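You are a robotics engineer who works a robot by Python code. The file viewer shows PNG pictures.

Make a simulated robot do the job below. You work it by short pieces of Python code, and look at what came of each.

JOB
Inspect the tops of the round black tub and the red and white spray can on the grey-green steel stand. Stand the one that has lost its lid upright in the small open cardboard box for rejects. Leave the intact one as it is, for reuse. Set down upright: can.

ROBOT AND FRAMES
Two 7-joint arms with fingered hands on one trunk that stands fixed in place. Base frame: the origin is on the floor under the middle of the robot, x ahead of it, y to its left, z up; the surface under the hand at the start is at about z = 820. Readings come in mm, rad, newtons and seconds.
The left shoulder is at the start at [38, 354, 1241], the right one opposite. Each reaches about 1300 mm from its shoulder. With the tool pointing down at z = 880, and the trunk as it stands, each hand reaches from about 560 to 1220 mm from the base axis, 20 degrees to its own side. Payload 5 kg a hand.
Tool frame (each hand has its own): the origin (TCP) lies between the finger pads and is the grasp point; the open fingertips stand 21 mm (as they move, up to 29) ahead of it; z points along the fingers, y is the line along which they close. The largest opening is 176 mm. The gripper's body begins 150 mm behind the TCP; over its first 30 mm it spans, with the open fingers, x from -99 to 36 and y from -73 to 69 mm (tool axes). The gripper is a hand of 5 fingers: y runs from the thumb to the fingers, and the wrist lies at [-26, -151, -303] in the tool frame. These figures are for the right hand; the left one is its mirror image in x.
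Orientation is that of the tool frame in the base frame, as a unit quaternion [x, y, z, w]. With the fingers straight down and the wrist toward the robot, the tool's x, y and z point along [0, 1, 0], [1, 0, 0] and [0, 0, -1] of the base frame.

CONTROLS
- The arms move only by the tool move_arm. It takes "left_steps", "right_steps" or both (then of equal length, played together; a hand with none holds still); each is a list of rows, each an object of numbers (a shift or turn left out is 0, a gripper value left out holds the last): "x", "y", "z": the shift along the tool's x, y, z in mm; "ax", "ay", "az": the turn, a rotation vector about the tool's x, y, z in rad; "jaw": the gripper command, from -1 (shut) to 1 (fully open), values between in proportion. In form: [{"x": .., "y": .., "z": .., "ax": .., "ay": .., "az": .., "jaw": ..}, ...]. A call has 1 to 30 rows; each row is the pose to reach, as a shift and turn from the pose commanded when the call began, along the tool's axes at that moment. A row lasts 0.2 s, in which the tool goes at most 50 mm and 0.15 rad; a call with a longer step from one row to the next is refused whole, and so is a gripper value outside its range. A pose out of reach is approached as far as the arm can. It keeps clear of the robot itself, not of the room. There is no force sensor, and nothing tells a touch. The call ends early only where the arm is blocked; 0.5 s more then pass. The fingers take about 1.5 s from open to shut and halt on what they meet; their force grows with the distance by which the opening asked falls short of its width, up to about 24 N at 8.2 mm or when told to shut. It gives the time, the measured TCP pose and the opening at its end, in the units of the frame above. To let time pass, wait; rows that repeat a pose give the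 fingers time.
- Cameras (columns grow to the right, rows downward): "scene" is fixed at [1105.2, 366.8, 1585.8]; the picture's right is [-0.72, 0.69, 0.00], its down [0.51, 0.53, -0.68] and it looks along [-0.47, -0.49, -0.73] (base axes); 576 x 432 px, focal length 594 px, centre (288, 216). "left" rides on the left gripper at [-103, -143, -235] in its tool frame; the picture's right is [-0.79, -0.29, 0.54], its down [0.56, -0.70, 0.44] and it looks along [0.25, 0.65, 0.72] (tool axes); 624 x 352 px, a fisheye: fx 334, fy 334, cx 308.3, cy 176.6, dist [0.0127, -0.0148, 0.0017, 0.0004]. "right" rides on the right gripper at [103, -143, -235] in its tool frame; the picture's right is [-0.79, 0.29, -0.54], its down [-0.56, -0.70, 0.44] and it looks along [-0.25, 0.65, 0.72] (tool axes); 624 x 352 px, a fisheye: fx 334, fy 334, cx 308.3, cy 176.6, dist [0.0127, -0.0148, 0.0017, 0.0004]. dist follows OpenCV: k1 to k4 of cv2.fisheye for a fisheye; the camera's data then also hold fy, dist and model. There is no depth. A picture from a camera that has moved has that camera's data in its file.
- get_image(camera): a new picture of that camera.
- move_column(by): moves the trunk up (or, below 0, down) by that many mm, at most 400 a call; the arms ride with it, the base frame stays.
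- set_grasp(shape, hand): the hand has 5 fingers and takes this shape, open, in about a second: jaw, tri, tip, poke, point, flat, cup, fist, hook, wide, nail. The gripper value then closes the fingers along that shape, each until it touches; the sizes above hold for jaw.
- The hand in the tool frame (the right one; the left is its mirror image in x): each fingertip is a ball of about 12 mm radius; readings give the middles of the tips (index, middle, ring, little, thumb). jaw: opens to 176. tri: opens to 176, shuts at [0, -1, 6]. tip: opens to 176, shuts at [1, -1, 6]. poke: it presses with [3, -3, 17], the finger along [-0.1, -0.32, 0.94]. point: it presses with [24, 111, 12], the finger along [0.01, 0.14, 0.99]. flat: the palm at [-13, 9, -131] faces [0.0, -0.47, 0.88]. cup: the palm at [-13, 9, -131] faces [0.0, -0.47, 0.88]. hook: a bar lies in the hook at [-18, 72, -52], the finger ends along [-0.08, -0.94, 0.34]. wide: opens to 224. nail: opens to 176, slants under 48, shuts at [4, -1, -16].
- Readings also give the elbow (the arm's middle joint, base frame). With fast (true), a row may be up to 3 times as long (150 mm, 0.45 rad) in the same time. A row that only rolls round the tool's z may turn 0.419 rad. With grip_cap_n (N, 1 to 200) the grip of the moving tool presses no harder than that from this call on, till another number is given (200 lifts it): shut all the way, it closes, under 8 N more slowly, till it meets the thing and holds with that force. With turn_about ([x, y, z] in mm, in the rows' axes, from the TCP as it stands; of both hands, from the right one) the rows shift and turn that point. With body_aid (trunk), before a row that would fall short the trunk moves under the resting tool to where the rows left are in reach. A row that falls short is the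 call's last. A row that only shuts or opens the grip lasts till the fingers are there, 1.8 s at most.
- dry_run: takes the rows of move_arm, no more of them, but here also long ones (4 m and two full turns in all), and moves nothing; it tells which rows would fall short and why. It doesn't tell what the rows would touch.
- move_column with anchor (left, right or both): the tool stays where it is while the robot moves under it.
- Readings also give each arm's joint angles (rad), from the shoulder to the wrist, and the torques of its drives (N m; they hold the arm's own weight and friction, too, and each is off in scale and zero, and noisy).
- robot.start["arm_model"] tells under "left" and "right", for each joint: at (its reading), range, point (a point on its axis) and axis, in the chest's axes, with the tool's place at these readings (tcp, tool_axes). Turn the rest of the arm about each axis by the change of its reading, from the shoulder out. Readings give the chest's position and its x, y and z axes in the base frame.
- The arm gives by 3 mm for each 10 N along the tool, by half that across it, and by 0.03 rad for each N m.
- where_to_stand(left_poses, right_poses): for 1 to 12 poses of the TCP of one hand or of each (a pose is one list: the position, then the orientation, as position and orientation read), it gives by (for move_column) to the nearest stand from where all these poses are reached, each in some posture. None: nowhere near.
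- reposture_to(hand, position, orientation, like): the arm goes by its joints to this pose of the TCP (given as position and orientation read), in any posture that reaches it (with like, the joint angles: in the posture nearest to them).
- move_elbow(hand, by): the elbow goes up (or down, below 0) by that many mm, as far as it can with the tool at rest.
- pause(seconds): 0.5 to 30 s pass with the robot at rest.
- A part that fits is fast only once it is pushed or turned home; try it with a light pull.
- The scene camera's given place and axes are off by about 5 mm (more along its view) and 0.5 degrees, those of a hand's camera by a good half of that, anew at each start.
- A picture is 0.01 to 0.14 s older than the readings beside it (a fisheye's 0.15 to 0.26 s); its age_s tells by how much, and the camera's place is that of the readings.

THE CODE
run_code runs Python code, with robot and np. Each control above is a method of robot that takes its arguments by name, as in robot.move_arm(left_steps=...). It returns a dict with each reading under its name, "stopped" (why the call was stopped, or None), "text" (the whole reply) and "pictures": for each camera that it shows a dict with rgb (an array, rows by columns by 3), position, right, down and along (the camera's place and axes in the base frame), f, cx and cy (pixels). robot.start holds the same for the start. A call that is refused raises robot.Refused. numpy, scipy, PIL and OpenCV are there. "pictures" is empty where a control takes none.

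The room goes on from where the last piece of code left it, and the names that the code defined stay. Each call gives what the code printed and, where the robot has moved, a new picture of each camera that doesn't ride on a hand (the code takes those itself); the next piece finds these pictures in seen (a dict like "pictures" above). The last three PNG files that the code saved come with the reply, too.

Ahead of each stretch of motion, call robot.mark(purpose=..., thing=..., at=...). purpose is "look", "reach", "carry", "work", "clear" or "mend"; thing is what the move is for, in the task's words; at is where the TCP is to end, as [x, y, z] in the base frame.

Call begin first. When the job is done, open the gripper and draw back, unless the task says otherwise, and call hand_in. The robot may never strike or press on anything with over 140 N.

Request:
begin()

```text
The code runs in /workdir/runs/start0.
time_s: 0.0
left_position: [672.3, 252.6, 1049.1]
left_orientation: [0.707, 0.707, 0.001, -0.001]
left_gripper_width: 175.5
left_shape: jaw
left_fingertips: [[-10.8, 99.8, 6.3], [19.0, 99.9, 6.1], [48.4, 100.9, 0.1], [75.9, 98.1, -31.6], [0.3, -101.4, 4.1]]
left_joint angles: [1.141, 0.616, -0.682, 2.241, 0.834, -2.033, 1.019]
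left_joint torques: [54.37, 5.74, 26.66, 6.27, -5.28, 2.98, 0.04]
left_elbow: [421.8, 621.6, 1064.5]
right_position: [626.4, -216.1, 1091.1]
right_orientation: [0.707, 0.707, 0.0, 0.0]
right_gripper_width: 175.4
right_shape: jaw
right_fingertips: [[10.1, 99.3, 6.1], [-18.8, 100.0, 7.0], [-47.8, 101.0, -0.3], [-74.9, 97.9, -31.3], [0.4, -101.2, 4.6]]
right_joint angles: [1.368, 0.646, -0.855, 2.3, 1.028, -2.033, 1.253]
right_joint torques: [53.01, 0.62, 25.93, 0.47, -4.76, 1.87, -0.1]
right_elbow: [444.2, -633.9, 1149.5]
trunk travel left (down, up): [-400.0, 401.0]
chest position: [35.1, 0.3, 1241.5]
chest axes: [[0.9964, 0.0002, -0.0845], [-0.0002, 1.0, 0.0], [0.0845, 0.0001, 0.9964]]
at 0 s; pictures: scene
```

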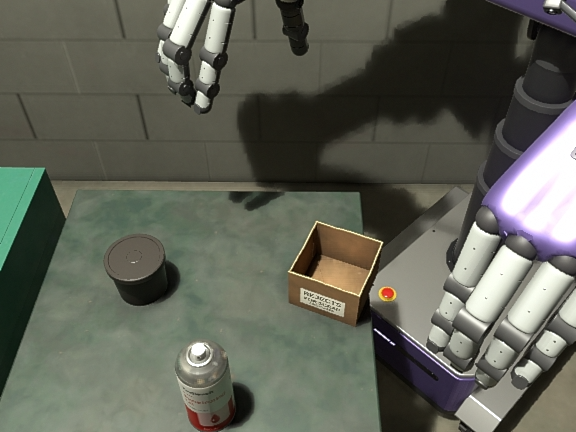

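```python
from PIL import Image
import cv2
print(robot.start.keys())
P={}
for c in ['scene','left','right']:
    r=robot.get_image(camera=c)
    p=r['pictures'][c]; P[c]=p
    print(c,{k:v for k,v in p.items() if k!='rgb'})
    im=Image.fromarray(p['rgb']); im=im.resize((im.width*2,im.height*2),Image.LANCZOS); im.save(f'{c}0.png')
print(robot.start['arm_model'])
```

```text
dict_keys(['stopped', 'text', 'time_s', 'left_position', 'left_orientation', 'left_gripper_width', 'left_shape', 'left_fingertips', 'left_joint angles', 'left_joint torques', 'left_elbow', 'right_position', 'right_orientation', 'right_gripper_width', 'right_shape', 'right_fingertips', 'right_joint angles', 'right_joint torques', 'right_elbow', 'trunk travel left (down, up)', 'chest position', 'chest axes', 'pictures', 'arm_model'])
scene {'position': array([1105.2,  366.8, 1585.8]), 'right': array([-0.7218,  0.6921,  0.    ]), 'down': array([ 0.5071,  0.5288, -0.6806]), 'along': array([-0.4711, -0.4913, -0.7326]), 'f': 593.5, 'cx': 288.0, 'cy': 216.0, 'age_s': 0.027}
left {'position': array([ 528.1,  150.2, 1283.5]), 'right': array([-0.2869, -0.7902, -0.5416]), 'down': array([-0.7033,  0.5575, -0.441 ]), 'along': array([ 0.6504,  0.2544, -0.7157]), 'f': 334.0, 'cx': 308.3, 'cy': 176.6, 'fy': 334.0, 'dist': array([ 0.0127, -0.0148,  0.0017,  0.0004]), 'model': 'fisheye', 'age_s': 0.193}
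right {'position': array([ 483.6, -113.5, 1324.7]), 'right': array([ 0.2877, -0.7905,  0.5406]), 'down': array([-0.7017, -0.5582, -0.4429]), 'along': array([ 0.6519, -0.2519, -0.7153]), 'f': 334.0, 'cx': 308.3, 'cy': 176.6, 'fy': 334.0, 'dist': array([ 0.0127, -0.0148,  0.0017,  0.0004]), 'model': 'fisheye', 'age_s': 0.215}
{'left': {'at': [1.14179, 0.6168, -0.68225, 2.24065, 0.83479, -2.03418, 1.0191], 'range': [[-1.15192, 2.96706], [-0.40143, 2.56563], [-2.56563, 2.56563], [0.03491, 2.51327], [-2.86234, 2.86234], [-2.00713, 2.00713], [-3.00197, 3.00197]], 'point': [[2.1, 268.3, -0.6], [2.1, 354.1, -0.6], [114.0, 440.7, -49.8], [398.6, 624.0, -143.9], [441.2, 516.5, -45.3], [454.8, 277.6, 157.0], [492.0, 277.7, 116.6]], 'axis': [[0.0, -1.0, 0.0], [0.4028, 0.0, 0.9153], [-0.7466, -0.5785, 0.3285], [0.157, -0.6331, -0.758], [-0.0432, 0.7624, -0.6457], [-0.6259, -0.5243, -0.5773], [-0.6773, -0.0016, 0.7357]], 'slides': [False, False, False, False, False, False, False], 'tcp': [634.5, 251.8, -129.4], 'tool_axes': [[-0.0012, 1.0, 0.001], [0.9952, 0.0011, 0.0981], [0.0981, 0.0011, -0.9952]]}, 'right': {'at': [1.36886, 0.64647, -0.85591, 2.29965, 1.02852, -2.03383, 1.2535], 'range': [[-1.15192, 2.96706], [-0.40143, 2.56563], [-2.56563, 2.56563], [0.03491, 2.51327], [-2.86234, 2.86234], [-2.00713, 2.00713], [-3.00197, 3.00197]], 'point': [[2.1, -268.4, -0.6], [2.1, -354.2, -0.6], [119.6, -444.4, -22.9], [414.5, -632.7, -54.4], [435.6, -509.0, 31.3], [405.0, -242.4, 193.1], [442.3, -242.5, 152.7]], 'axis': [[0.0, -1.0, 0.0], [-0.1865, 0.0, -0.9825], [0.7842, -0.6024, -0.1489], [-0.2471, -0.5232, 0.8156], [-0.0976, 0.8509, 0.5163], [0.6983, -0.3111, 0.6447], [0.6781, -0.0013, -0.735]], 'slides': [False, False, False, False, False, False, False], 'tcp': [585.0, -216.7, -93.1], 'tool_axes':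 [[0.0002, 1.0, -0.0016], [0.9951, 0.0, 0.0992], [0.0992, -0.0016, -0.9951]]}}
at 0 s; pictures: scene0.png, left0.png, right0.png
```

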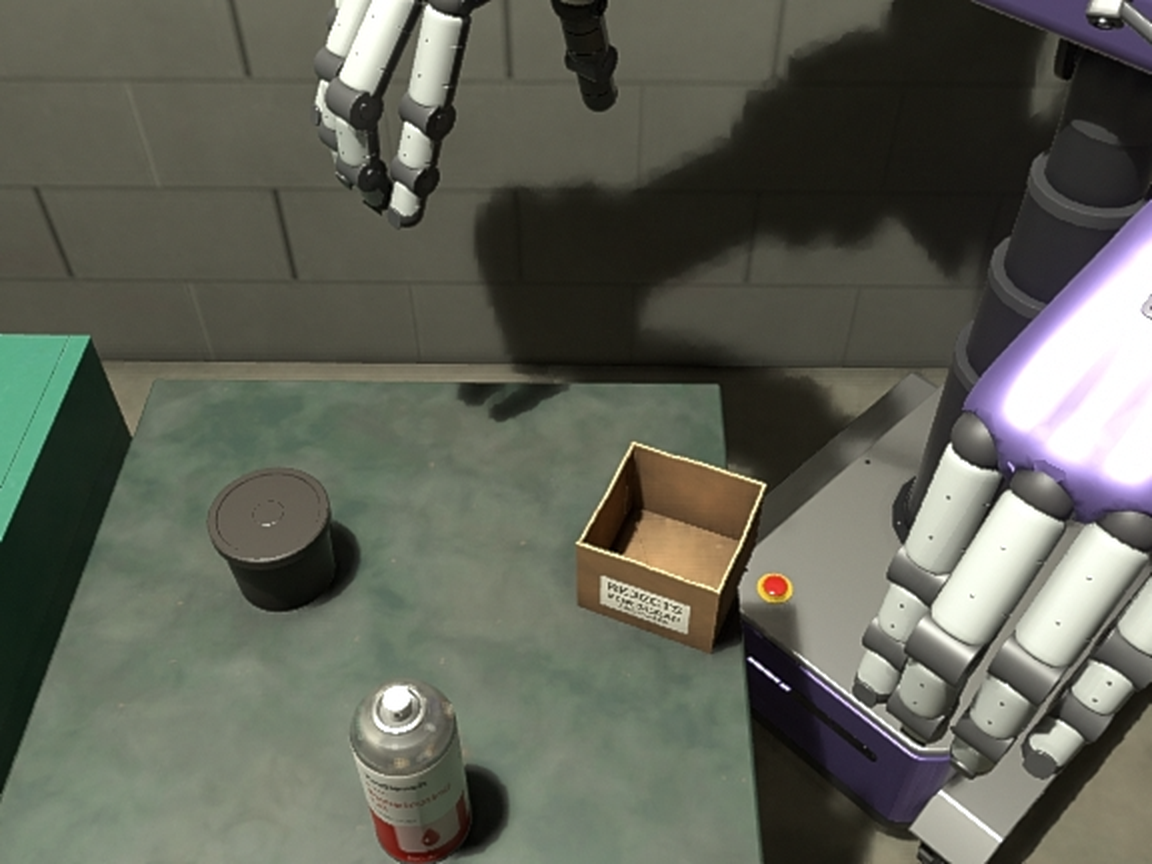

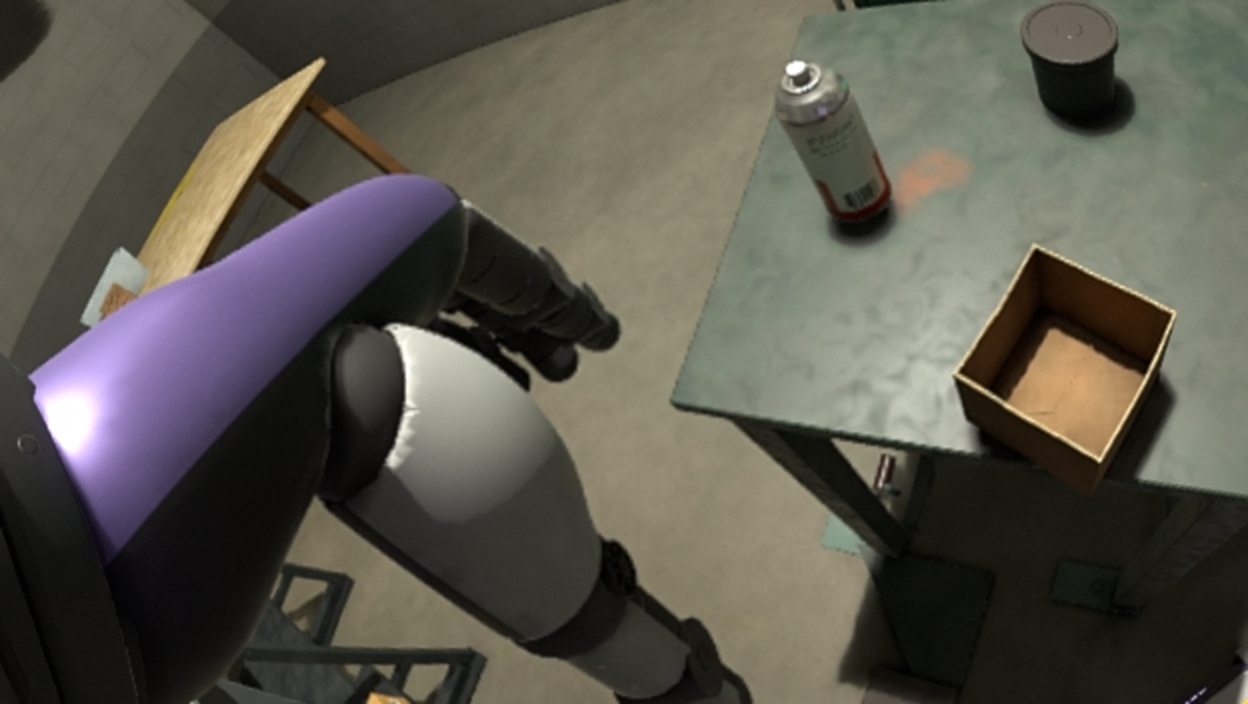

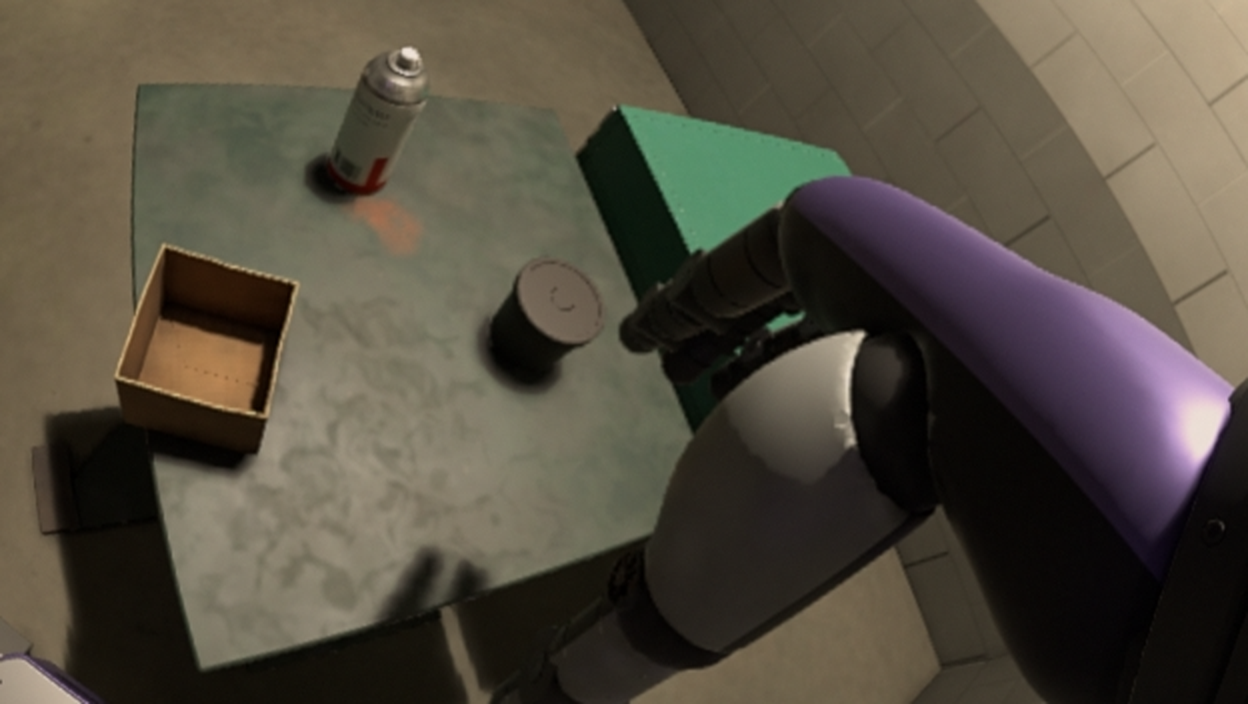

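```python
def crop(p,box,s,name=None,grid=10):
    from PIL import ImageDraw
    im=Image.fromarray(p['rgb']).crop(box).resize(((box[2]-box[0])*s,(box[3]-box[1])*s),Image.BICUBIC)
    d=ImageDraw.Draw(im)
    for x in range((box[0]//grid+1)*grid,box[2],grid):
        X=(x-box[0]+.5)*s; d.line([(X,0),(X,6)],fill=(255,255,0)); d.text((X+2,6),str(x),fill=(255,255,0))
    for y in range((box[1]//grid+1)*grid,box[3],grid):
        Y=(y-box[1]+.5)*s; d.line([(0,Y),(6,Y)],fill=(255,255,0)); d.text((8,Y-4),str(y),fill=(255,255,0))
    if name: im.save(name)
    return im
def cat(ims,name):
    W=sum(i.width for i in ims);H=max(i.height for i in ims)
    o=Image.new('RGB',(W,H));x=0
    for i in ims:o.paste(i,(x,0));x+=i.width
    o.save(name)
cat([crop(P['scene'],(165,330,250,432),7),crop(P['left'],(378,20,458,122),7),crop(P['right'],(150,12,225,108),7)],'a.png')
cat([crop(P['scene'],(278,212,392,335),6),crop(P['left'],(470,115,595,252),5),crop(P['right'],(50,115,158,235),5)],'b.png')
cat([crop(P['scene'],(95,225,185,312),6),crop(P['left'],(500,0,575,70),6),crop(P['right'],(235,120,310,195),6)],'c.png')
```

```text
at 0 s; pictures: a.png, b.png, c.png
```

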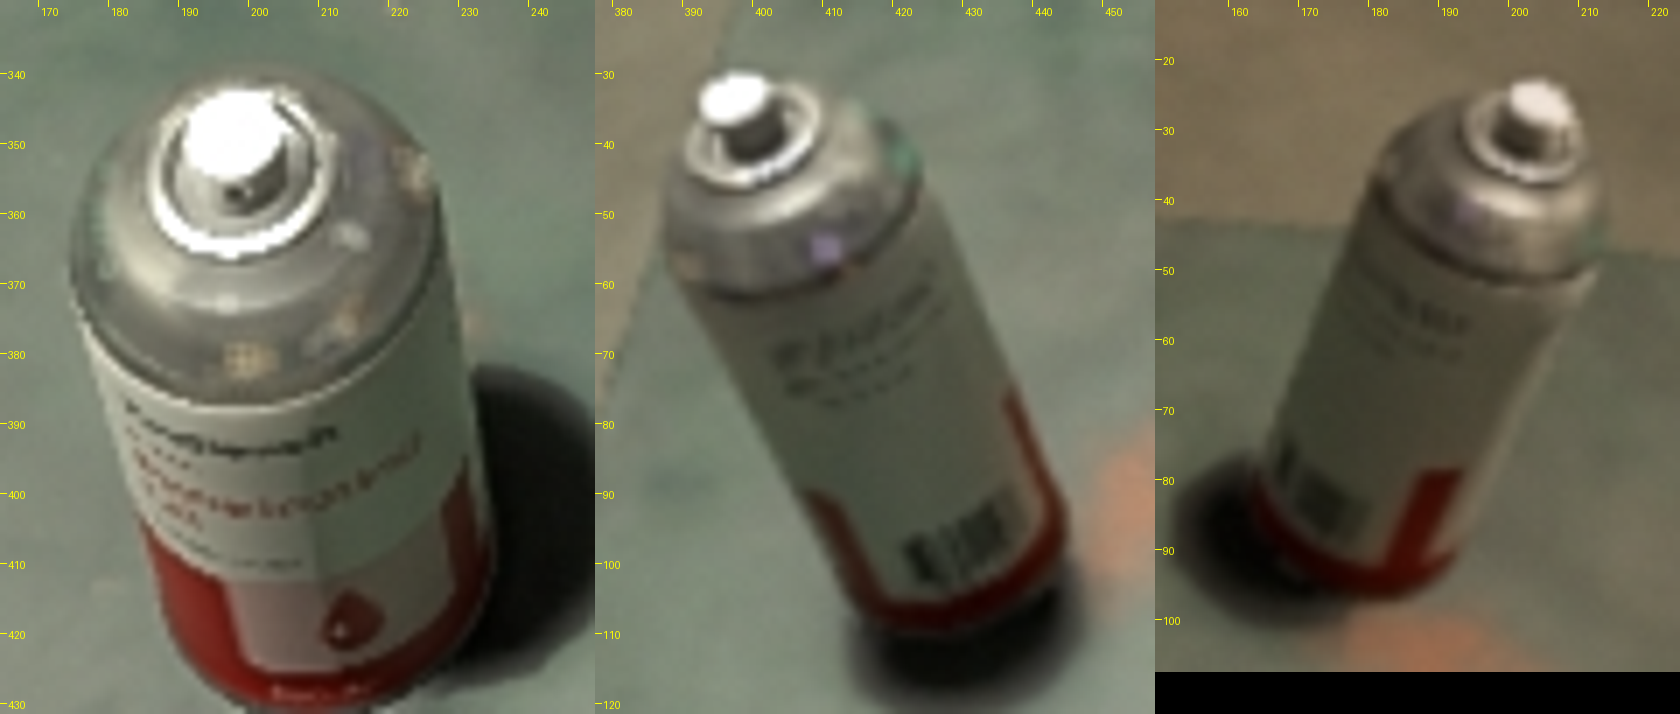

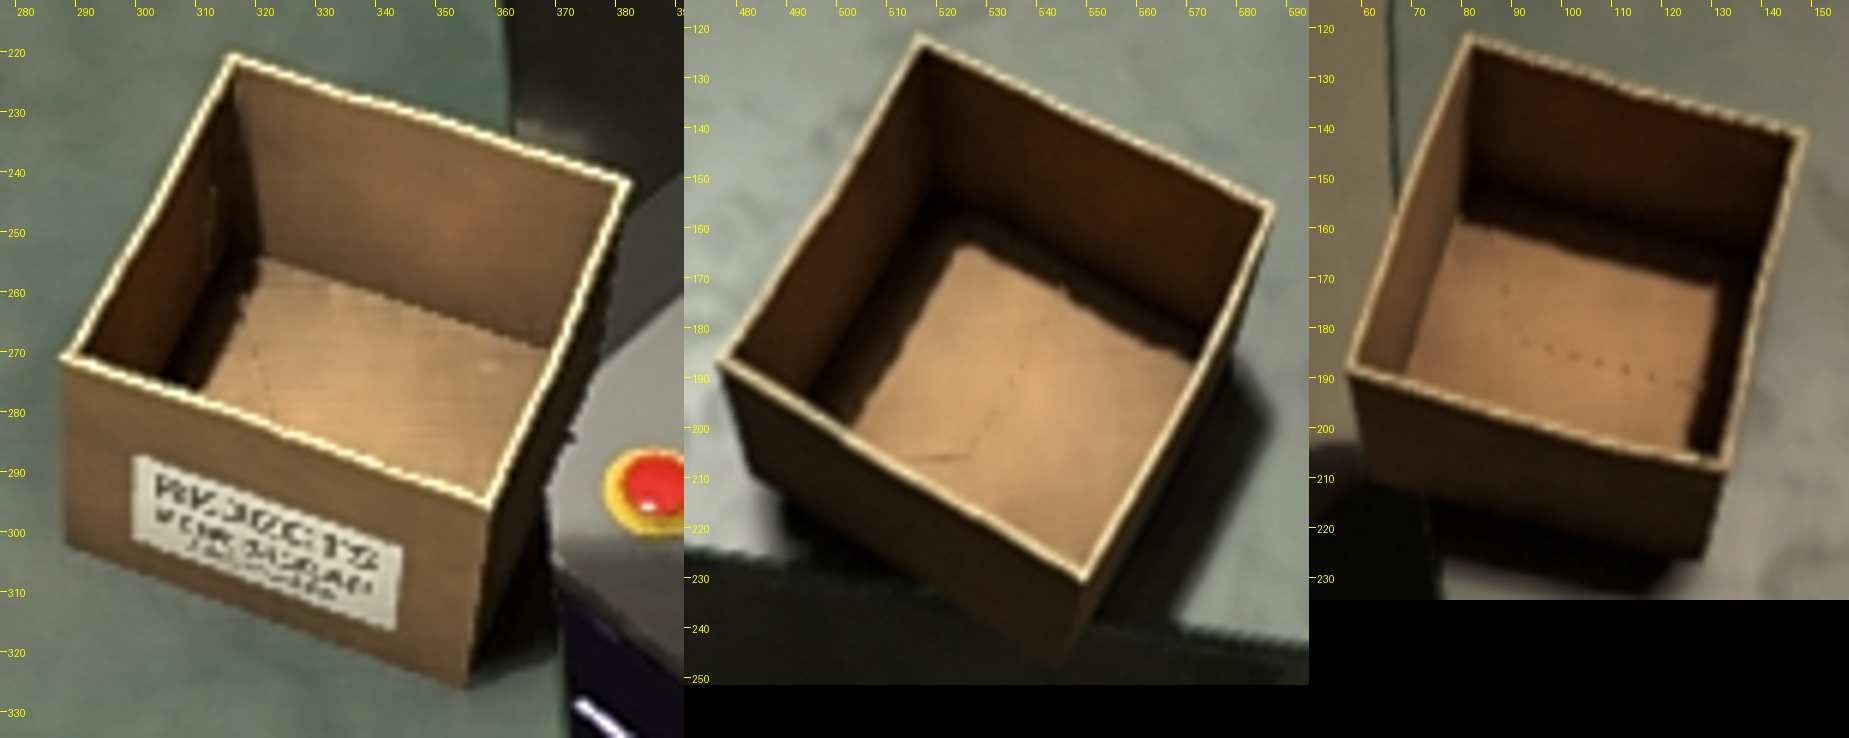

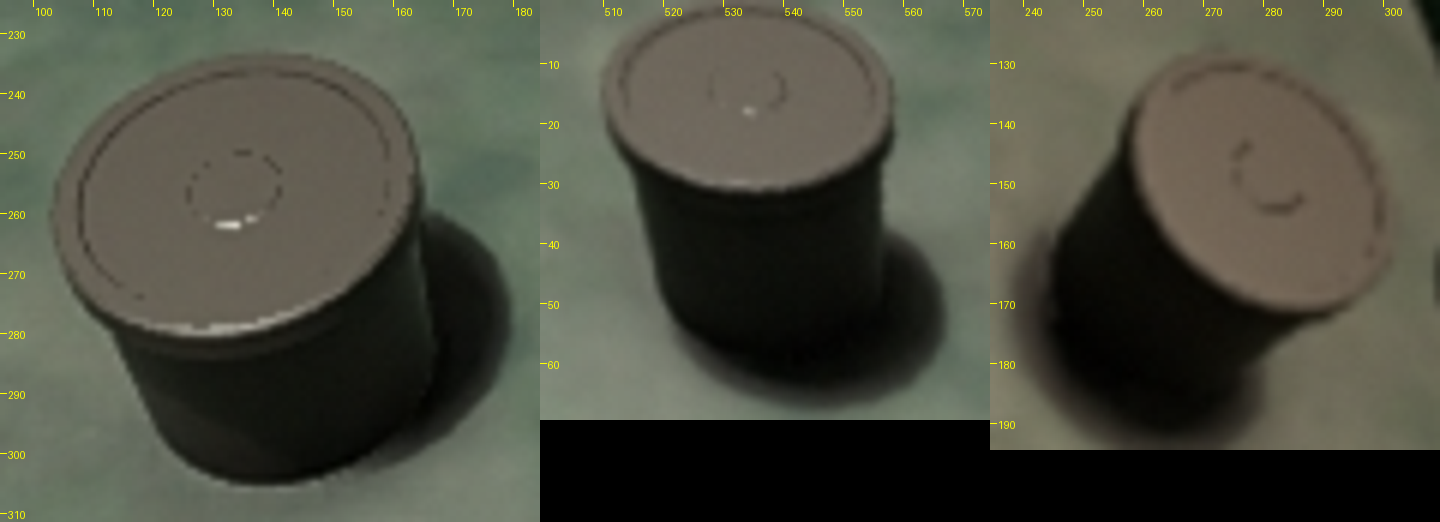

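```python
from scipy.spatial.transform import Rotation as Rot
np.set_printoptions(precision=3,suppress=True)
def ray(p,u,v):
    if p.get('model')=='fisheye':
        K=np.array([[p['f'],0,p['cx']],[0,p['fy'],p['cy']],[0,0,1.]])
        xy=cv2.fisheye.undistortPoints(np.array([[[u,v]]],float),K,np.array(p['dist'],float))[0,0]
    else: xy=[(u-p['cx'])/p['f'],(v-p['cy'])/p['f']]
    d=p['right']*xy[0]+p['down']*xy[1]+p['along']
    return np.array(p['position'],float),d/np.linalg.norm(d)
def proj(p,X):
    X=np.atleast_2d(X)-p['position']
    c=np.stack([X@p['right'],X@p['down'],X@p['along']],1)
    if p.get('model')=='fisheye':
        r=np.hypot(c[:,0],c[:,1]); th=np.arctan2(r,c[:,2]);k=p['dist']
        td=th*(1+k[0]*th**2+k[1]*th**4+k[2]*th**6+k[3]*th**8)
        return np.stack([p['cx']+p['f']*td*c[:,0]/r,p['cy']+p['fy']*td*c[:,1]/r],1)
    return np.stack([p['cx']+p['f']*c[:,0]/c[:,2],p['cy']+p['f']*c[:,1]/c[:,2]],1)
def tri(obs):
    A=np.zeros((3,3));b=np.zeros(3);R=[]
    for p,u,v in obs:
        o,d=ray(p,u,v);M=np.eye(3)-np.outer(d,d);A+=M;b+=M@o;R.append((o,M))
    X=np.linalg.solve(A,b)
    return X,np.array([np.linalg.norm(M@(X-o)) for o,M in R])
def onz(p,u,v,z):
    o,d=ray(p,u,v);return o+d*(z-o[2])/d[2]
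S,L,R_=P['scene'],P['left'],P['right']
print('nozzle top',tri([(S,197.7,348.3),(L,397.3,33.3),(R_,204.3,26)]))
print('valve ring',tri([(S,198.7,354),(L,400,38.5),(R_,202.3,30.3)]))
print('tub',tri([(S,133.6,256),(L,534,14),(R_,281,149)]))
# box rim
BX=[]
for n,o in dict(A=[(S,288.3,270.7),(L,516.7,122),(R_,148.3,141.3)],
                B=[(S,316.2,221),(L,587,155.7),(R_,132.7,208)],
                C=[(S,382.3,241.7),(L,549.5,230),(R_,57.7,188)],
                D=[(S,358.7,295.3),(L,476.7,187),(R_,81.5,122)]).items():
    X,e=tri(o);BX.append(X);print(n,X,e)
BX=np.array(BX);print(BX.mean(0),np.linalg.norm(BX-np.roll(BX,1,0),axis=1))
print('bottom D',tri([(S,355.3,326),(L,483,209)]))
print('bottom C',tri([(L,544.5,248),(R_,61,210)]))
for z in (810,820,830):
    print(z,onz(S,288.5,302,z),onz(S,355.3,326,z),onz(R_,128,226.5,z))
print('stand corner',tri([(S,360,192),(R_,100.5,334.5)]),tri([(L,337,202),(R_,69.5,42.5)]))
print('stand corner',tri([(L,402,8),(R_,277.5,55)]))
print(onz(S,78,190,820),onz(S,380,430,820))
```

```text
nozzle top (array([936.711,  40.041, 981.363]), array([1.168, 2.857, 2.856]))
valve ring (array([937.375,  40.32 , 970.266]), array([1.14 , 2.733, 3.193]))
tub (array([ 886.553, -193.943,  897.806]), array([1.574, 3.587, 2.958]))
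A [742.471 -11.362 902.891] [1.991 3.623 2.717]
B [644.617 -51.798 902.591] [2.637 4.115 3.286]
C [603.673  46.627 903.335] [2.735 3.679 3.757]
D [701.641  87.114 902.923] [1.913 3.263 3.342]
[673.1    17.645 902.935] [106.604 105.88  106.604 106.005]
bottom D (array([701.058,  89.985, 829.712]), array([0.354, 0.354]))
bottom C (array([605.449,  47.927, 816.702]), array([0.364, 0.364]))
810 [733.524 -19.683 810.   ] [690.568  82.396 810.   ] [650.533 -52.895 810.   ]
820 [738.315 -14.701 820.   ] [695.912  86.062 820.   ] [647.29  -54.073 820.   ]
830 [743.106  -9.719 830.   ] [701.257  89.728 830.   ] [644.046 -55.25  830.   ]
stand corner (array([483.616, -97.791, 826.36 ]), array([3.596, 3.596])) (array([866.635, 284.56 , 816.837]), array([2.673, 2.673]))
stand corner (array([1243.399,  -81.536,  811.891]), array([2.397, 2.397]))
[ 845.949 -460.642  820.   ] [791.88  215.407 820.   ]
at 0 s; pictures: none, as the robot has not moved
```

```python
from scipy.optimize import least_squares
obs={'noz':[(0,197.7,348.3),(1,397.3,33.3),(2,204.3,26)],
'ring':[(0,198.7,354),(1,400,38.5),(2,202.3,30.3)],
'tub':[(0,133.6,256),(1,534,14),(2,281,149)],
'A':[(0,288.3,270.7),(1,516.7,122),(2,148.3,141.3)],
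'B':[(0,316.2,221),(1,587,155.7),(2,132.7,208)],
'C':[(0,382.3,241.7),(1,549.5,230),(2,57.7,188)],
'D':[(0,358.7,295.3),(1,476.7,187),(2,81.5,122)],
'c1':[(0,360,192),(2,100.5,334.5)],'c2':[(1,337,202),(2,69.5,42.5)],'c3':[(1,402,8),(2,277.5,55)]}
cams=[S,L,R_]
def adj(p,d):
    q=dict(p);Rm=Rot.from_rotvec(d[3:]).as_matrix()
    q['position']=p['position']+d[:3]
    for k in('right','down','along'):q[k]=Rm@p[k]
    return q
names=list(obs);X0=np.array([tri([(cams[i],u,v) for i,u,v in obs[n]])[0] for n in names])
def res(x):
    cs=[adj(cams[i],x[6*i:6*i+6]) for i in range(3)];X=x[18:].reshape(-1,3);r=[]
    for n,Xi in zip(names,X):
        for i,u,v in obs[n]: r+=list((proj(cs[i],Xi)[0]-[u,v])/(0.5 if n[0]!='c' else 1))
    for i,(sp,sr) in enumerate([(4,.006),(2.5,.004),(2.5,.004)]):
        r+=list(x[6*i:6*i+3]/sp)+list(x[6*i+3:6*i+6]/sr)
    z=[X[names.index(n),2] for n in('c1','c2','c3')]
    r+=[(z[0]-z[1]),(z[1]-z[2])]
    return np.array(r)
s=least_squares(res,np.r_[np.zeros(18),X0.ravel()],x_scale='jac')
print(s.cost,s.x[:18].reshape(3,6))
XX=dict(zip(names,s.x[18:].reshape(-1,3)))
for n in names:print(n,XX[n])
CS=[adj(cams[i],s.x[6*i:6*i+6]) for i in range(3)]
print(np.mean([XX[n] for n in 'ABCD'],0))
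# shoulder ring / bottom fit
sh={0:[(174.8,369),(179,379),(186,384.5),(197,387.3),(208,385),(218,379),(225,370),(227.3,360)],
    1:[(390,60),(397,62),(406,61),(414,57.5),(421,51),(424,45)],
    2:[(180.5,37),(183,43),(190,48),(198,51.3),(206,52),(211,50)]}
bt={0:[(188.5,420),(193,427),(199,430.5),(219,428.5),(228,423),(233.5,415)],
    1:[(414,106.5),(420,109),(427,109.3),(435,106.5),(442,101),(445,96)],
    2:[(163.5,84),(166,90),(172,94.5),(180,97),(187,96),(192,92)]}
def fitring(d,x0):
    def f(x):
        return [np.linalg.norm(onz(CS[i],u,v,x[2])[:2]-x[:2])-x[3] for i in d for u,v in d[i]]
    s=least_squares(f,x0);return s.x,np.std(s.fun)
print(fitring(sh,[937,40,950,28]));print(fitring(bt,[937,40,820,28]))
```

```text
5.474175729744756 [[ 1.605  0.961 -0.485  0.    -0.008 -0.001]
 [-1.101 -1.609  1.398 -0.    -0.     0.001]
 [ 0.474  1.234 -1.208 -0.     0.003 -0.001]]
noz [940.97   39.63  977.159]
ring [941.687  39.951 965.794]
tub [ 890.51  -196.411  892.405]
A [745.538 -12.375 896.652]
B [646.664 -53.256 895.933]
C [605.29   46.181 896.045]
D [704.433  87.133 896.105]
c1 [484.011 -98.474 814.397]
c2 [866.54  284.516 814.462]
c3 [1236.909  -81.344  814.461]
[675.481  16.921 896.184]
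(array([941.041,  39.546, 945.505,  32.011]), np.float64(0.5647417214962585))
(array([941.806,  39.144, 821.608,  33.086]), np.float64(0.884692551609972))
at 0 s; pictures: none, as the robot has not moved
```

```python
def Rdown(yaw):
    a=np.radians(yaw);y=np.array([np.cos(a),np.sin(a),0]);z=np.array([0,0,-1.]);return Rot.from_matrix(np.stack([np.cross(y,z),y,z],1))
def rows(p0,R0,poses):
    out=[]
    for ps in poses:
        d=R0.inv().apply(np.array(ps[0],float)-p0);a=(R0.inv()*ps[1]).as_rotvec()
        r=dict(x=float(d[0]),y=float(d[1]),z=float(d[2]),ax=float(a[0]),ay=float(a[1]),az=float(a[2]))
        if len(ps)>2 and ps[2] is not None:r['jaw']=float(ps[2])
        out.append(r)
    return out
p0=np.array(robot.start['left_position']);R0=Rot.from_quat(robot.start['left_orientation'])
for yaw in (-30,-45,-60):
    Rg=Rdown(yaw)
    r=robot.dry_run(left_steps=rows(p0,R0,[([939,40,1030],Rg),([939,40,940],Rg),([939,40,1055],Rg),([674,17,1055],Rg),([674,17,940],Rg),([674,17,1040],Rg),([674,150,1060],Rg)]))
    print(yaw,r['text'])
```

```text
-30 every row is in reach
left fingertips at the last pose, as now bent (base frame): [[754.0, 90.0, 1055.0], [769.0, 116.0, 1054.0], [784.0, 141.0, 1061.0], [795.0, 166.0, 1093.0], [585.0, 200.0, 1057.0]]
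-45 every row is in reach
left fingertips at the last pose, as now bent (base frame): [[736.0, 71.0, 1055.0], [757.0, 92.0, 1054.0], [778.0, 112.0, 1061.0], [795.0, 133.0, 1093.0], [601.0, 221.0, 1057.0]]
-60 every row is in reach
left fingertips at the last pose, as now bent (base frame): [[713.0, 57.0, 1055.0], [739.0, 73.0, 1054.0], [765.0, 86.0, 1061.0], [787.0, 102.0, 1093.0], [622.0, 237.0, 1057.0]]
at 0 s; pictures: scene
```

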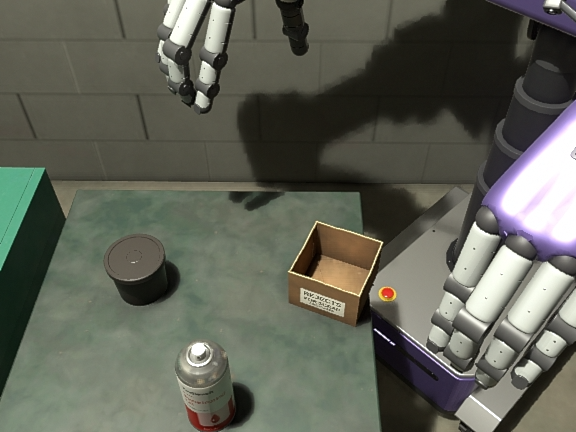

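```python
from scipy.spatial.transform import Slerp
def ease(n):
    t=np.arange(1,n+1)/n;return 0.5-0.5*np.cos(np.pi*t)
Rg=Rdown(-45)
can=np.array([939.5,39.8]);off=Rg.apply([3,0,0])[:2]
G=np.r_[can-off,940]
robot.mark(purpose='reach',thing='red and white spray can',at=G.tolist())
r=robot.set_grasp(shape='tri',hand='left')
print(r['left_fingertips'],r['left_position'])
p0=np.array(r['left_position']);R0=Rot.from_quat(r['left_orientation'])
p1=np.r_[G[:2],1028];sl=Slerp([0,1],Rot.concatenate([R0,Rg]))
poses=[(p0+(p1-p0)*np.array([s,s,s**3]),sl(s),1-0.5*s) for s in ease(13)]
r=robot.move_arm(left_steps=rows(p0,R0,poses));print(r['text'])
def shots(tag):
    Q={}
    for c in ['scene','left','right']:
        p=robot.get_image(camera=c)['pictures'][c];Q[c]=p
        im=Image.fromarray(p['rgb']); im.resize((im.width*2,im.height*2),Image.LANCZOS).save(f'{c}{tag}.png')
    return Q
Q1=shots(1)
```

```text
[[-14.7, 99.1, 5.6], [15.3, 99.9, 6.6], [43.6, -12.2, -94.1], [64.4, -16.3, -98.0], [0.3, -101.4, 4.1]] [671.0, 251.7, 1048.7]
time_s: 4.7
left_position: [936.5, 37.9, 1030.7]
left_orientation: [0.924, 0.383, 0.0, 0.002]
left_gripper_width: 134.3
left_shape: tri
left_fingertips: [[-15.3, 77.8, 7.4], [15.4, 78.4, 7.1], [43.9, -11.8, -97.2], [62.8, -14.3, -107.7], [0.0, -79.5, 6.2]]
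left_joint angles: [1.41, 0.248, -0.916, 1.255, 1.098, -1.382, 0.033]
left_joint torques: [78.21, -3.01, 30.34, 15.45, -0.99, 5.02, 0.02]
left_elbow: [520.7, 446.3, 1150.0]
right_position: [626.2, -217.5, 1090.2]
right_orientation: [0.707, 0.707, 0.0, 0.0]
right_gripper_width: 175.4
right_shape: jaw
right_fingertips: [[10.1, 99.3, 6.1], [-18.8, 100.0, 7.0], [-47.8, 101.0, -0.3], [-74.9, 97.9, -31.3], [0.4, -101.2, 4.6]]
right_joint angles: [1.367, 0.648, -0.857, 2.3, 1.028, -2.033, 1.251]
right_joint torques: [52.66, 0.56, 26.32, 0.22, -4.84, 2.07, -0.08]
right_elbow: [441.9, -633.6, 1152.8]
left joints allow a turn about the tool's z of: [0.873, -2.094]
trunk travel left (down, up): [-400.0, 401.0]
chest position: [35.7, 0.1, 1241.1]
chest axes: [[0.9964, 0.0001, -0.0842], [-0.0001, 1.0, 0.0001], [0.0842, -0.0001, 0.9964]]
at 5 s; pictures: scene, scene1.png, left1.png, right1.png
```

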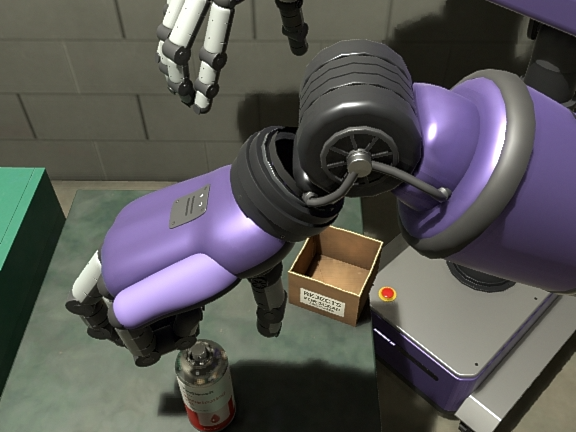

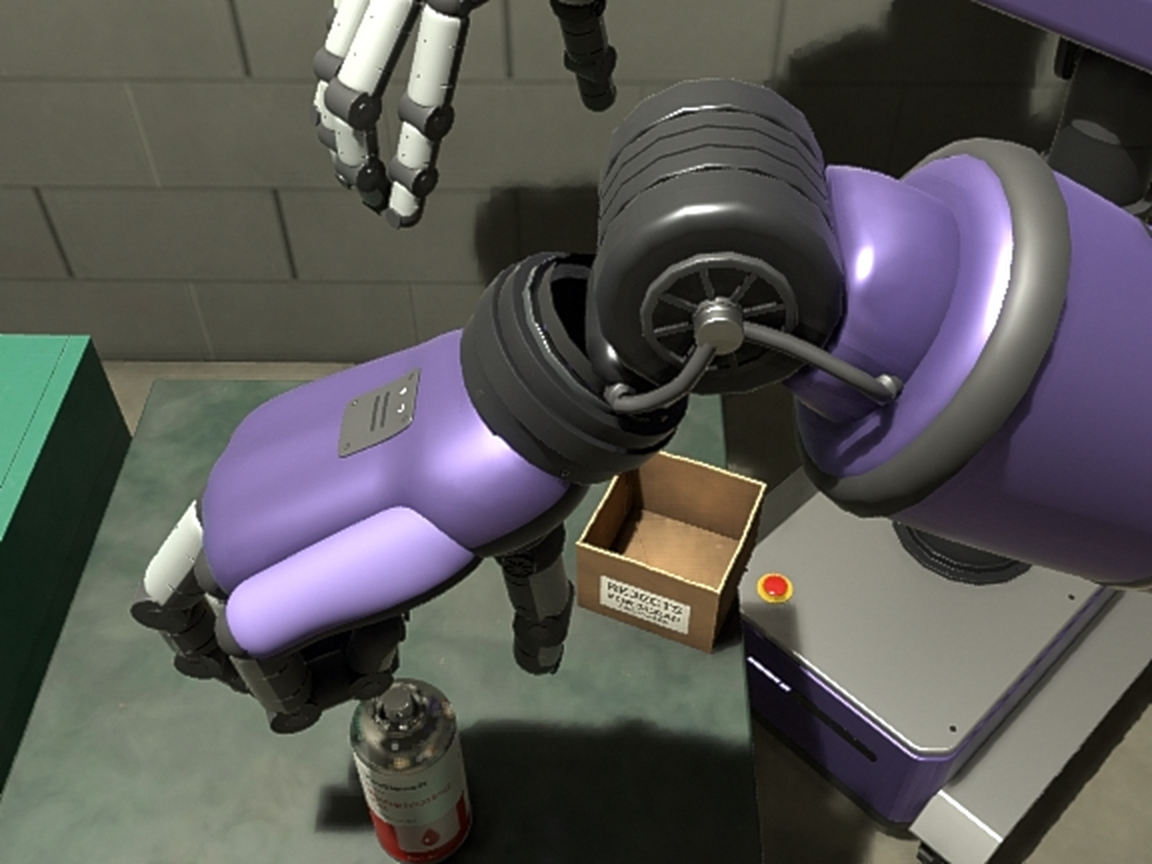

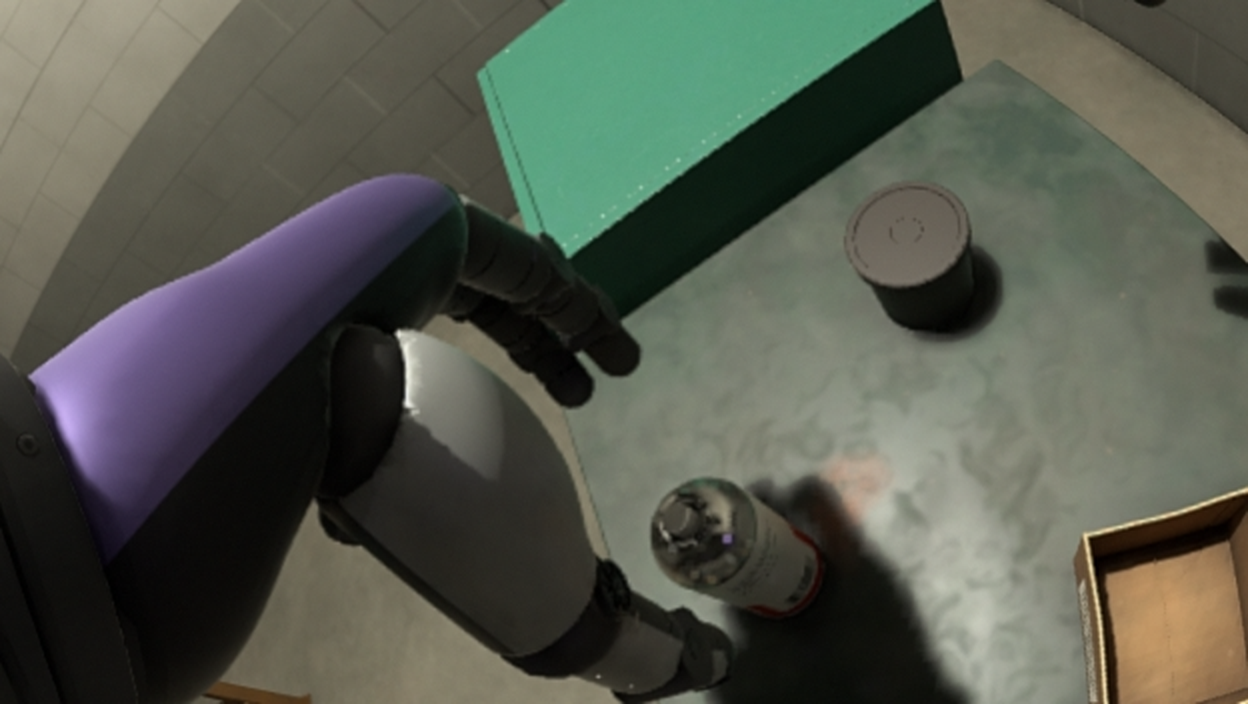

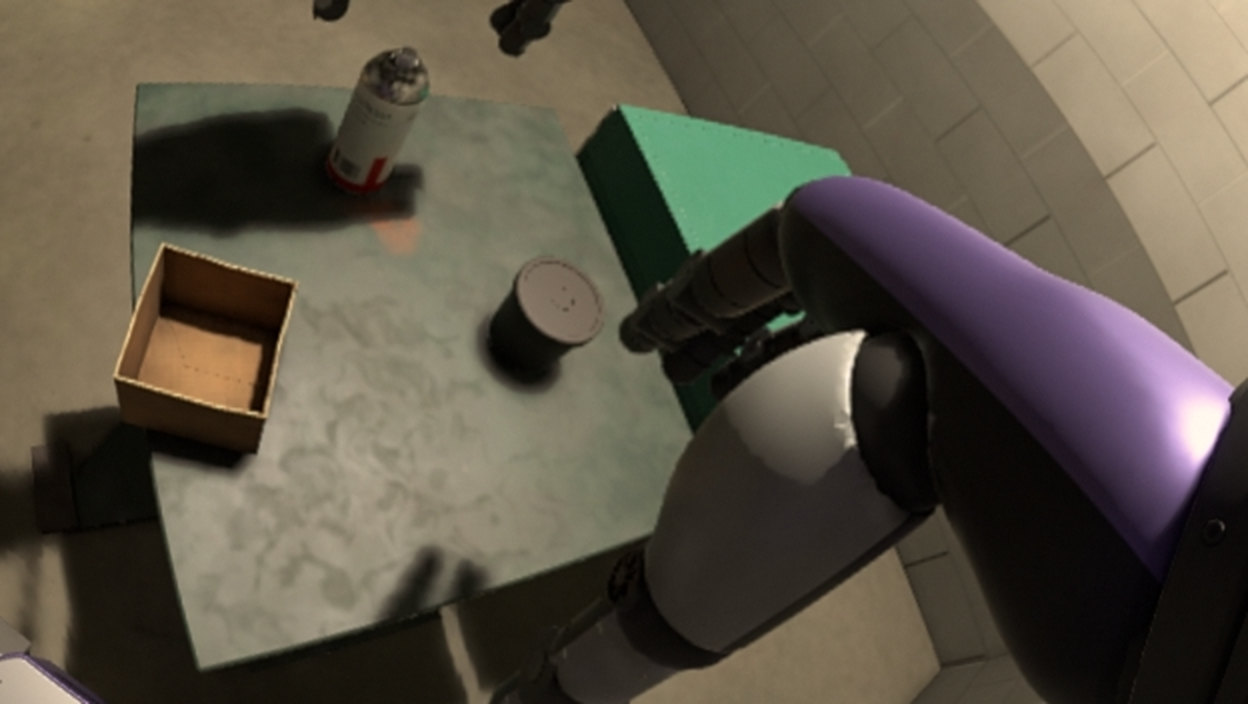

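```python
cat([crop(Q1['left'],(315,230,425,320),7),crop(Q1['left'],(530,230,624,352),6),crop(Q1['left'],(415,85,500,175),5)],'a.png')
L1=Q1['left']
print(proj(L1,XX['noz']),proj(L1,XX['tub']),proj(L1,XX['A']))
print(proj(L1,[936.7,40,981.4]),proj(L1,[886.5,-193.9,897.8]),proj(L1,BX[0]))
```

```text
[[336.398 262.033]] [[452.592 117.121]] [[542.299 270.065]]
[[337.744 262.419]] [[454.238 116.395]] [[545.337 270.277]]
at 5 s; pictures: a.png
```

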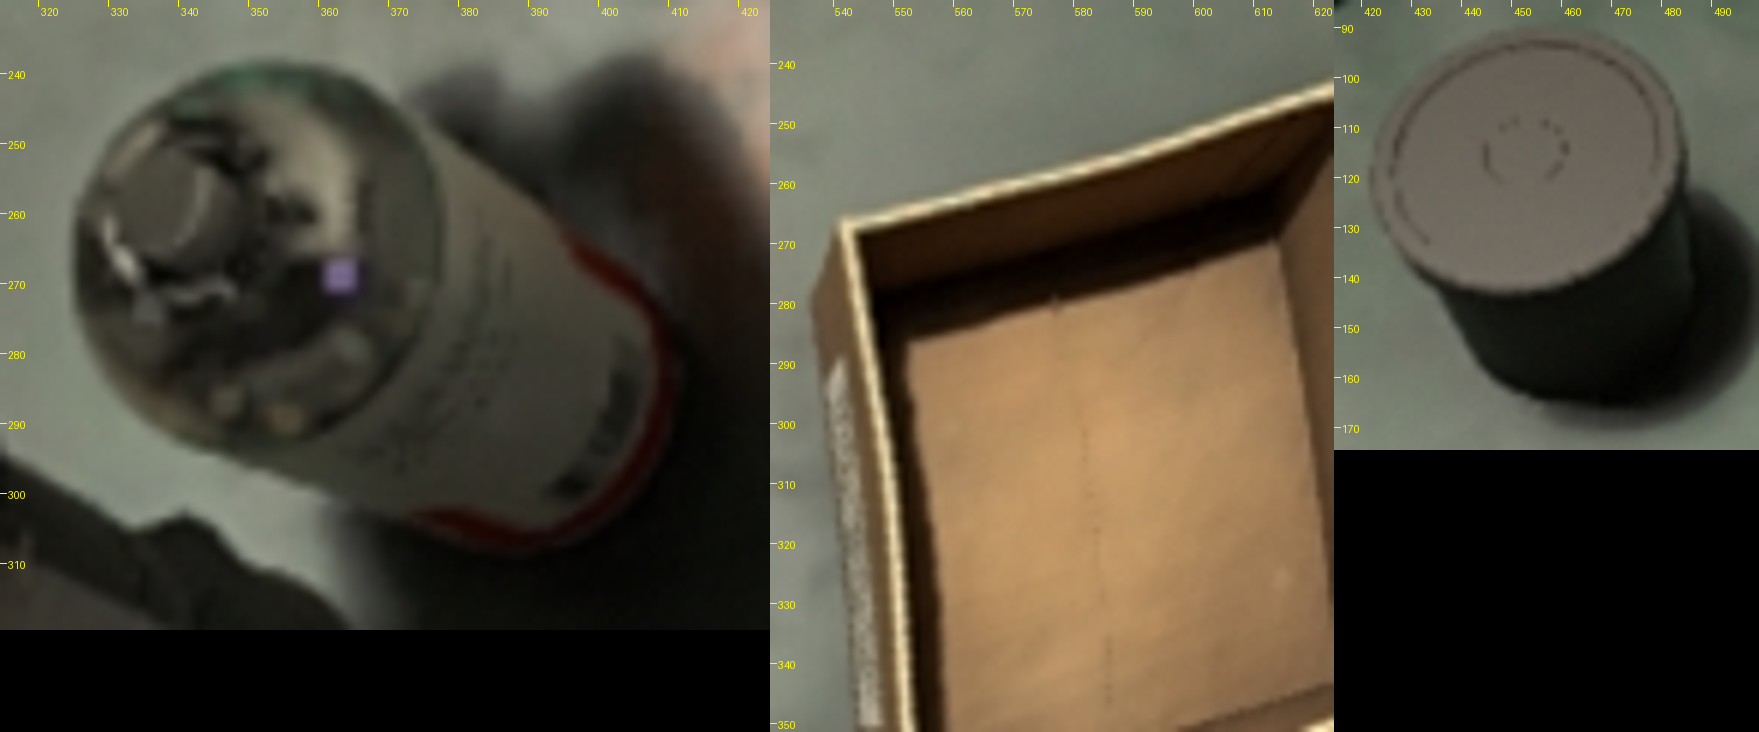

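```python
obs['noz'].append((3,336.5,258.3));obs['tub'].append((3,452.8,115));obs['A'].append((3,542.3,266.7))
obs['c4']=[(0,76,190.5),(3,498.5,30)]
cams=[S,L,R_,L1];ci=[0,1,2,1]
def adjc(p,d):
    M=np.stack([p['right'],p['down'],p['along']],1)
    return adj(p,np.r_[M@d[:3],M@d[3:]])
names=list(obs);X0=np.array([tri([(cams[i],u,v) for i,u,v in obs[n]])[0] for n in names])
def res(x):
    cs=[adjc(cams[i],x[6*ci[i]:6*ci[i]+6]) for i in range(4)];X=x[18:].reshape(-1,3);r=[]
    for n,Xi in zip(names,X):
        for i,u,v in obs[n]: r+=list((proj(cs[i],Xi)[0]-[u,v])/(0.5 if n[0]!='c' else 1))
    for i,(sp,sr) in enumerate([(4,.006),(2.5,.004),(2.5,.004)]):
        r+=list(x[6*i:6*i+3]/sp)+list(x[6*i+3:6*i+6]/sr)
    z=[X[names.index(n),2] for n in('c1','c2','c3','c4')]
    r+=list(np.diff(z))
    return np.array(r)
s=least_squares(res,np.r_[np.zeros(18),X0.ravel()],x_scale='jac');DC=s.x[:18].reshape(3,6)
print(s.cost,DC)
XX=dict(zip(names,s.x[18:].reshape(-1,3)))
for n in names:print(n,XX[n])
CS=[adjc(cams[i],DC[ci[i]]) for i in range(4)]
boxc=np.mean([XX[n] for n in 'ABCD'],0);print(boxc)
sh[3]=[(355,293),(364,289.5),(372,281.5),(377,270),(377.5,259),(373,248)]
bt[3]=[(380,306.5),(389,308.5),(399,305),(407,296),(411,285),(409,275)]
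print(fitring(sh,[937,40,950,28]));print(fitring(bt,[937,40,820,28]))
```

```text
11.406947537680285 [[ 0.001  1.635  0.75  -0.002 -0.001  0.007]
 [ 2.243  2.568 -4.626  0.001  0.002 -0.001]
 [-1.503  2.235 -2.159 -0.006 -0.001 -0.001]]
noz [937.359  38.078 976.628]
ring [937.842  38.375 965.076]
tub [ 885.558 -198.265  892.564]
A [740.88  -13.801 896.388]
B [642.006 -54.354 895.736]
C [600.799  45.311 895.624]
D [700.193  86.088 895.43 ]
c1 [478.511 -99.62  813.038]
c2 [862.902 283.454 812.93 ]
c3 [1233.855  -83.745  812.739]
c4 [ 846.953 -468.881  812.533]
[670.97   15.811 895.795]
(array([937.249,  38.029, 944.424,  31.832]), np.float64(0.5237739854645975))
(array([937.816,  37.481, 820.228,  32.828]), np.float64(0.8575889577581807))
at 5 s; pictures: none, as the robot has not moved
```

```python
cmd=p1.copy()
G=np.array([937.6,38.2,933.])
robot.mark(purpose='reach',thing='red and white spray can',at=G.tolist())
e=ease(6)
poses=[(cmd+(G-cmd)*s,Rg,0.5-0.3*s) for s in e]+[(G,Rg,-1)]
r=robot.move_arm(left_steps=rows(cmd,Rg,poses));print(r['text']);cmd=G.copy()
Q2=shots(2)
```

```text
time_s: 8.8
left_position: [938.2, 36.8, 935.8]
left_orientation: [0.924, 0.383, 0.0, 0.002]
left_gripper_width: 53.2
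left_shape: tri
left_fingertips: [[-15.7, 37.2, 7.2], [16.6, 40.2, 6.2], [42.7, -12.2, -108.0], [63.3, -13.0, -116.9], [0.1, -43.3, 4.9]]
left_joint angles: [1.304, 0.265, -0.951, 1.274, 1.051, -1.283, 0.019]
left_joint torques: [77.77, -3.59, 31.3, 18.47, -1.11, 5.18, 0.02]
left_elbow: [503.3, 455.3, 1102.3]
right_position: [626.2, -217.5, 1090.1]
right_orientation: [0.707, 0.707, 0.0, 0.0]
right_gripper_width: 175.4
right_shape: jaw
right_fingertips: [[10.1, 99.3, 6.1], [-18.8, 100.0, 7.0], [-47.8, 101.0, -0.3], [-74.9, 97.9, -31.3], [0.4, -101.2, 4.6]]
right_joint angles: [1.367, 0.649, -0.857, 2.3, 1.026, -2.032, 1.251]
right_joint torques: [52.75, 0.87, 26.68, 1.05, -4.8, 1.96, -0.08]
right_elbow: [443.4, -632.3, 1154.3]
left joints allow a turn about the tool's z of: [0.873, -2.094]
trunk travel left (down, up): [-400.0, 401.0]
chest position: [35.7, 0.1, 1241.4]
chest axes: [[0.9965, 0.0001, -0.0842], [-0.0001, 1.0, 0.0001], [0.0842, -0.0001, 0.9965]]
at 9 s; pictures: scene, scene2.png, left2.png, right2.png
```

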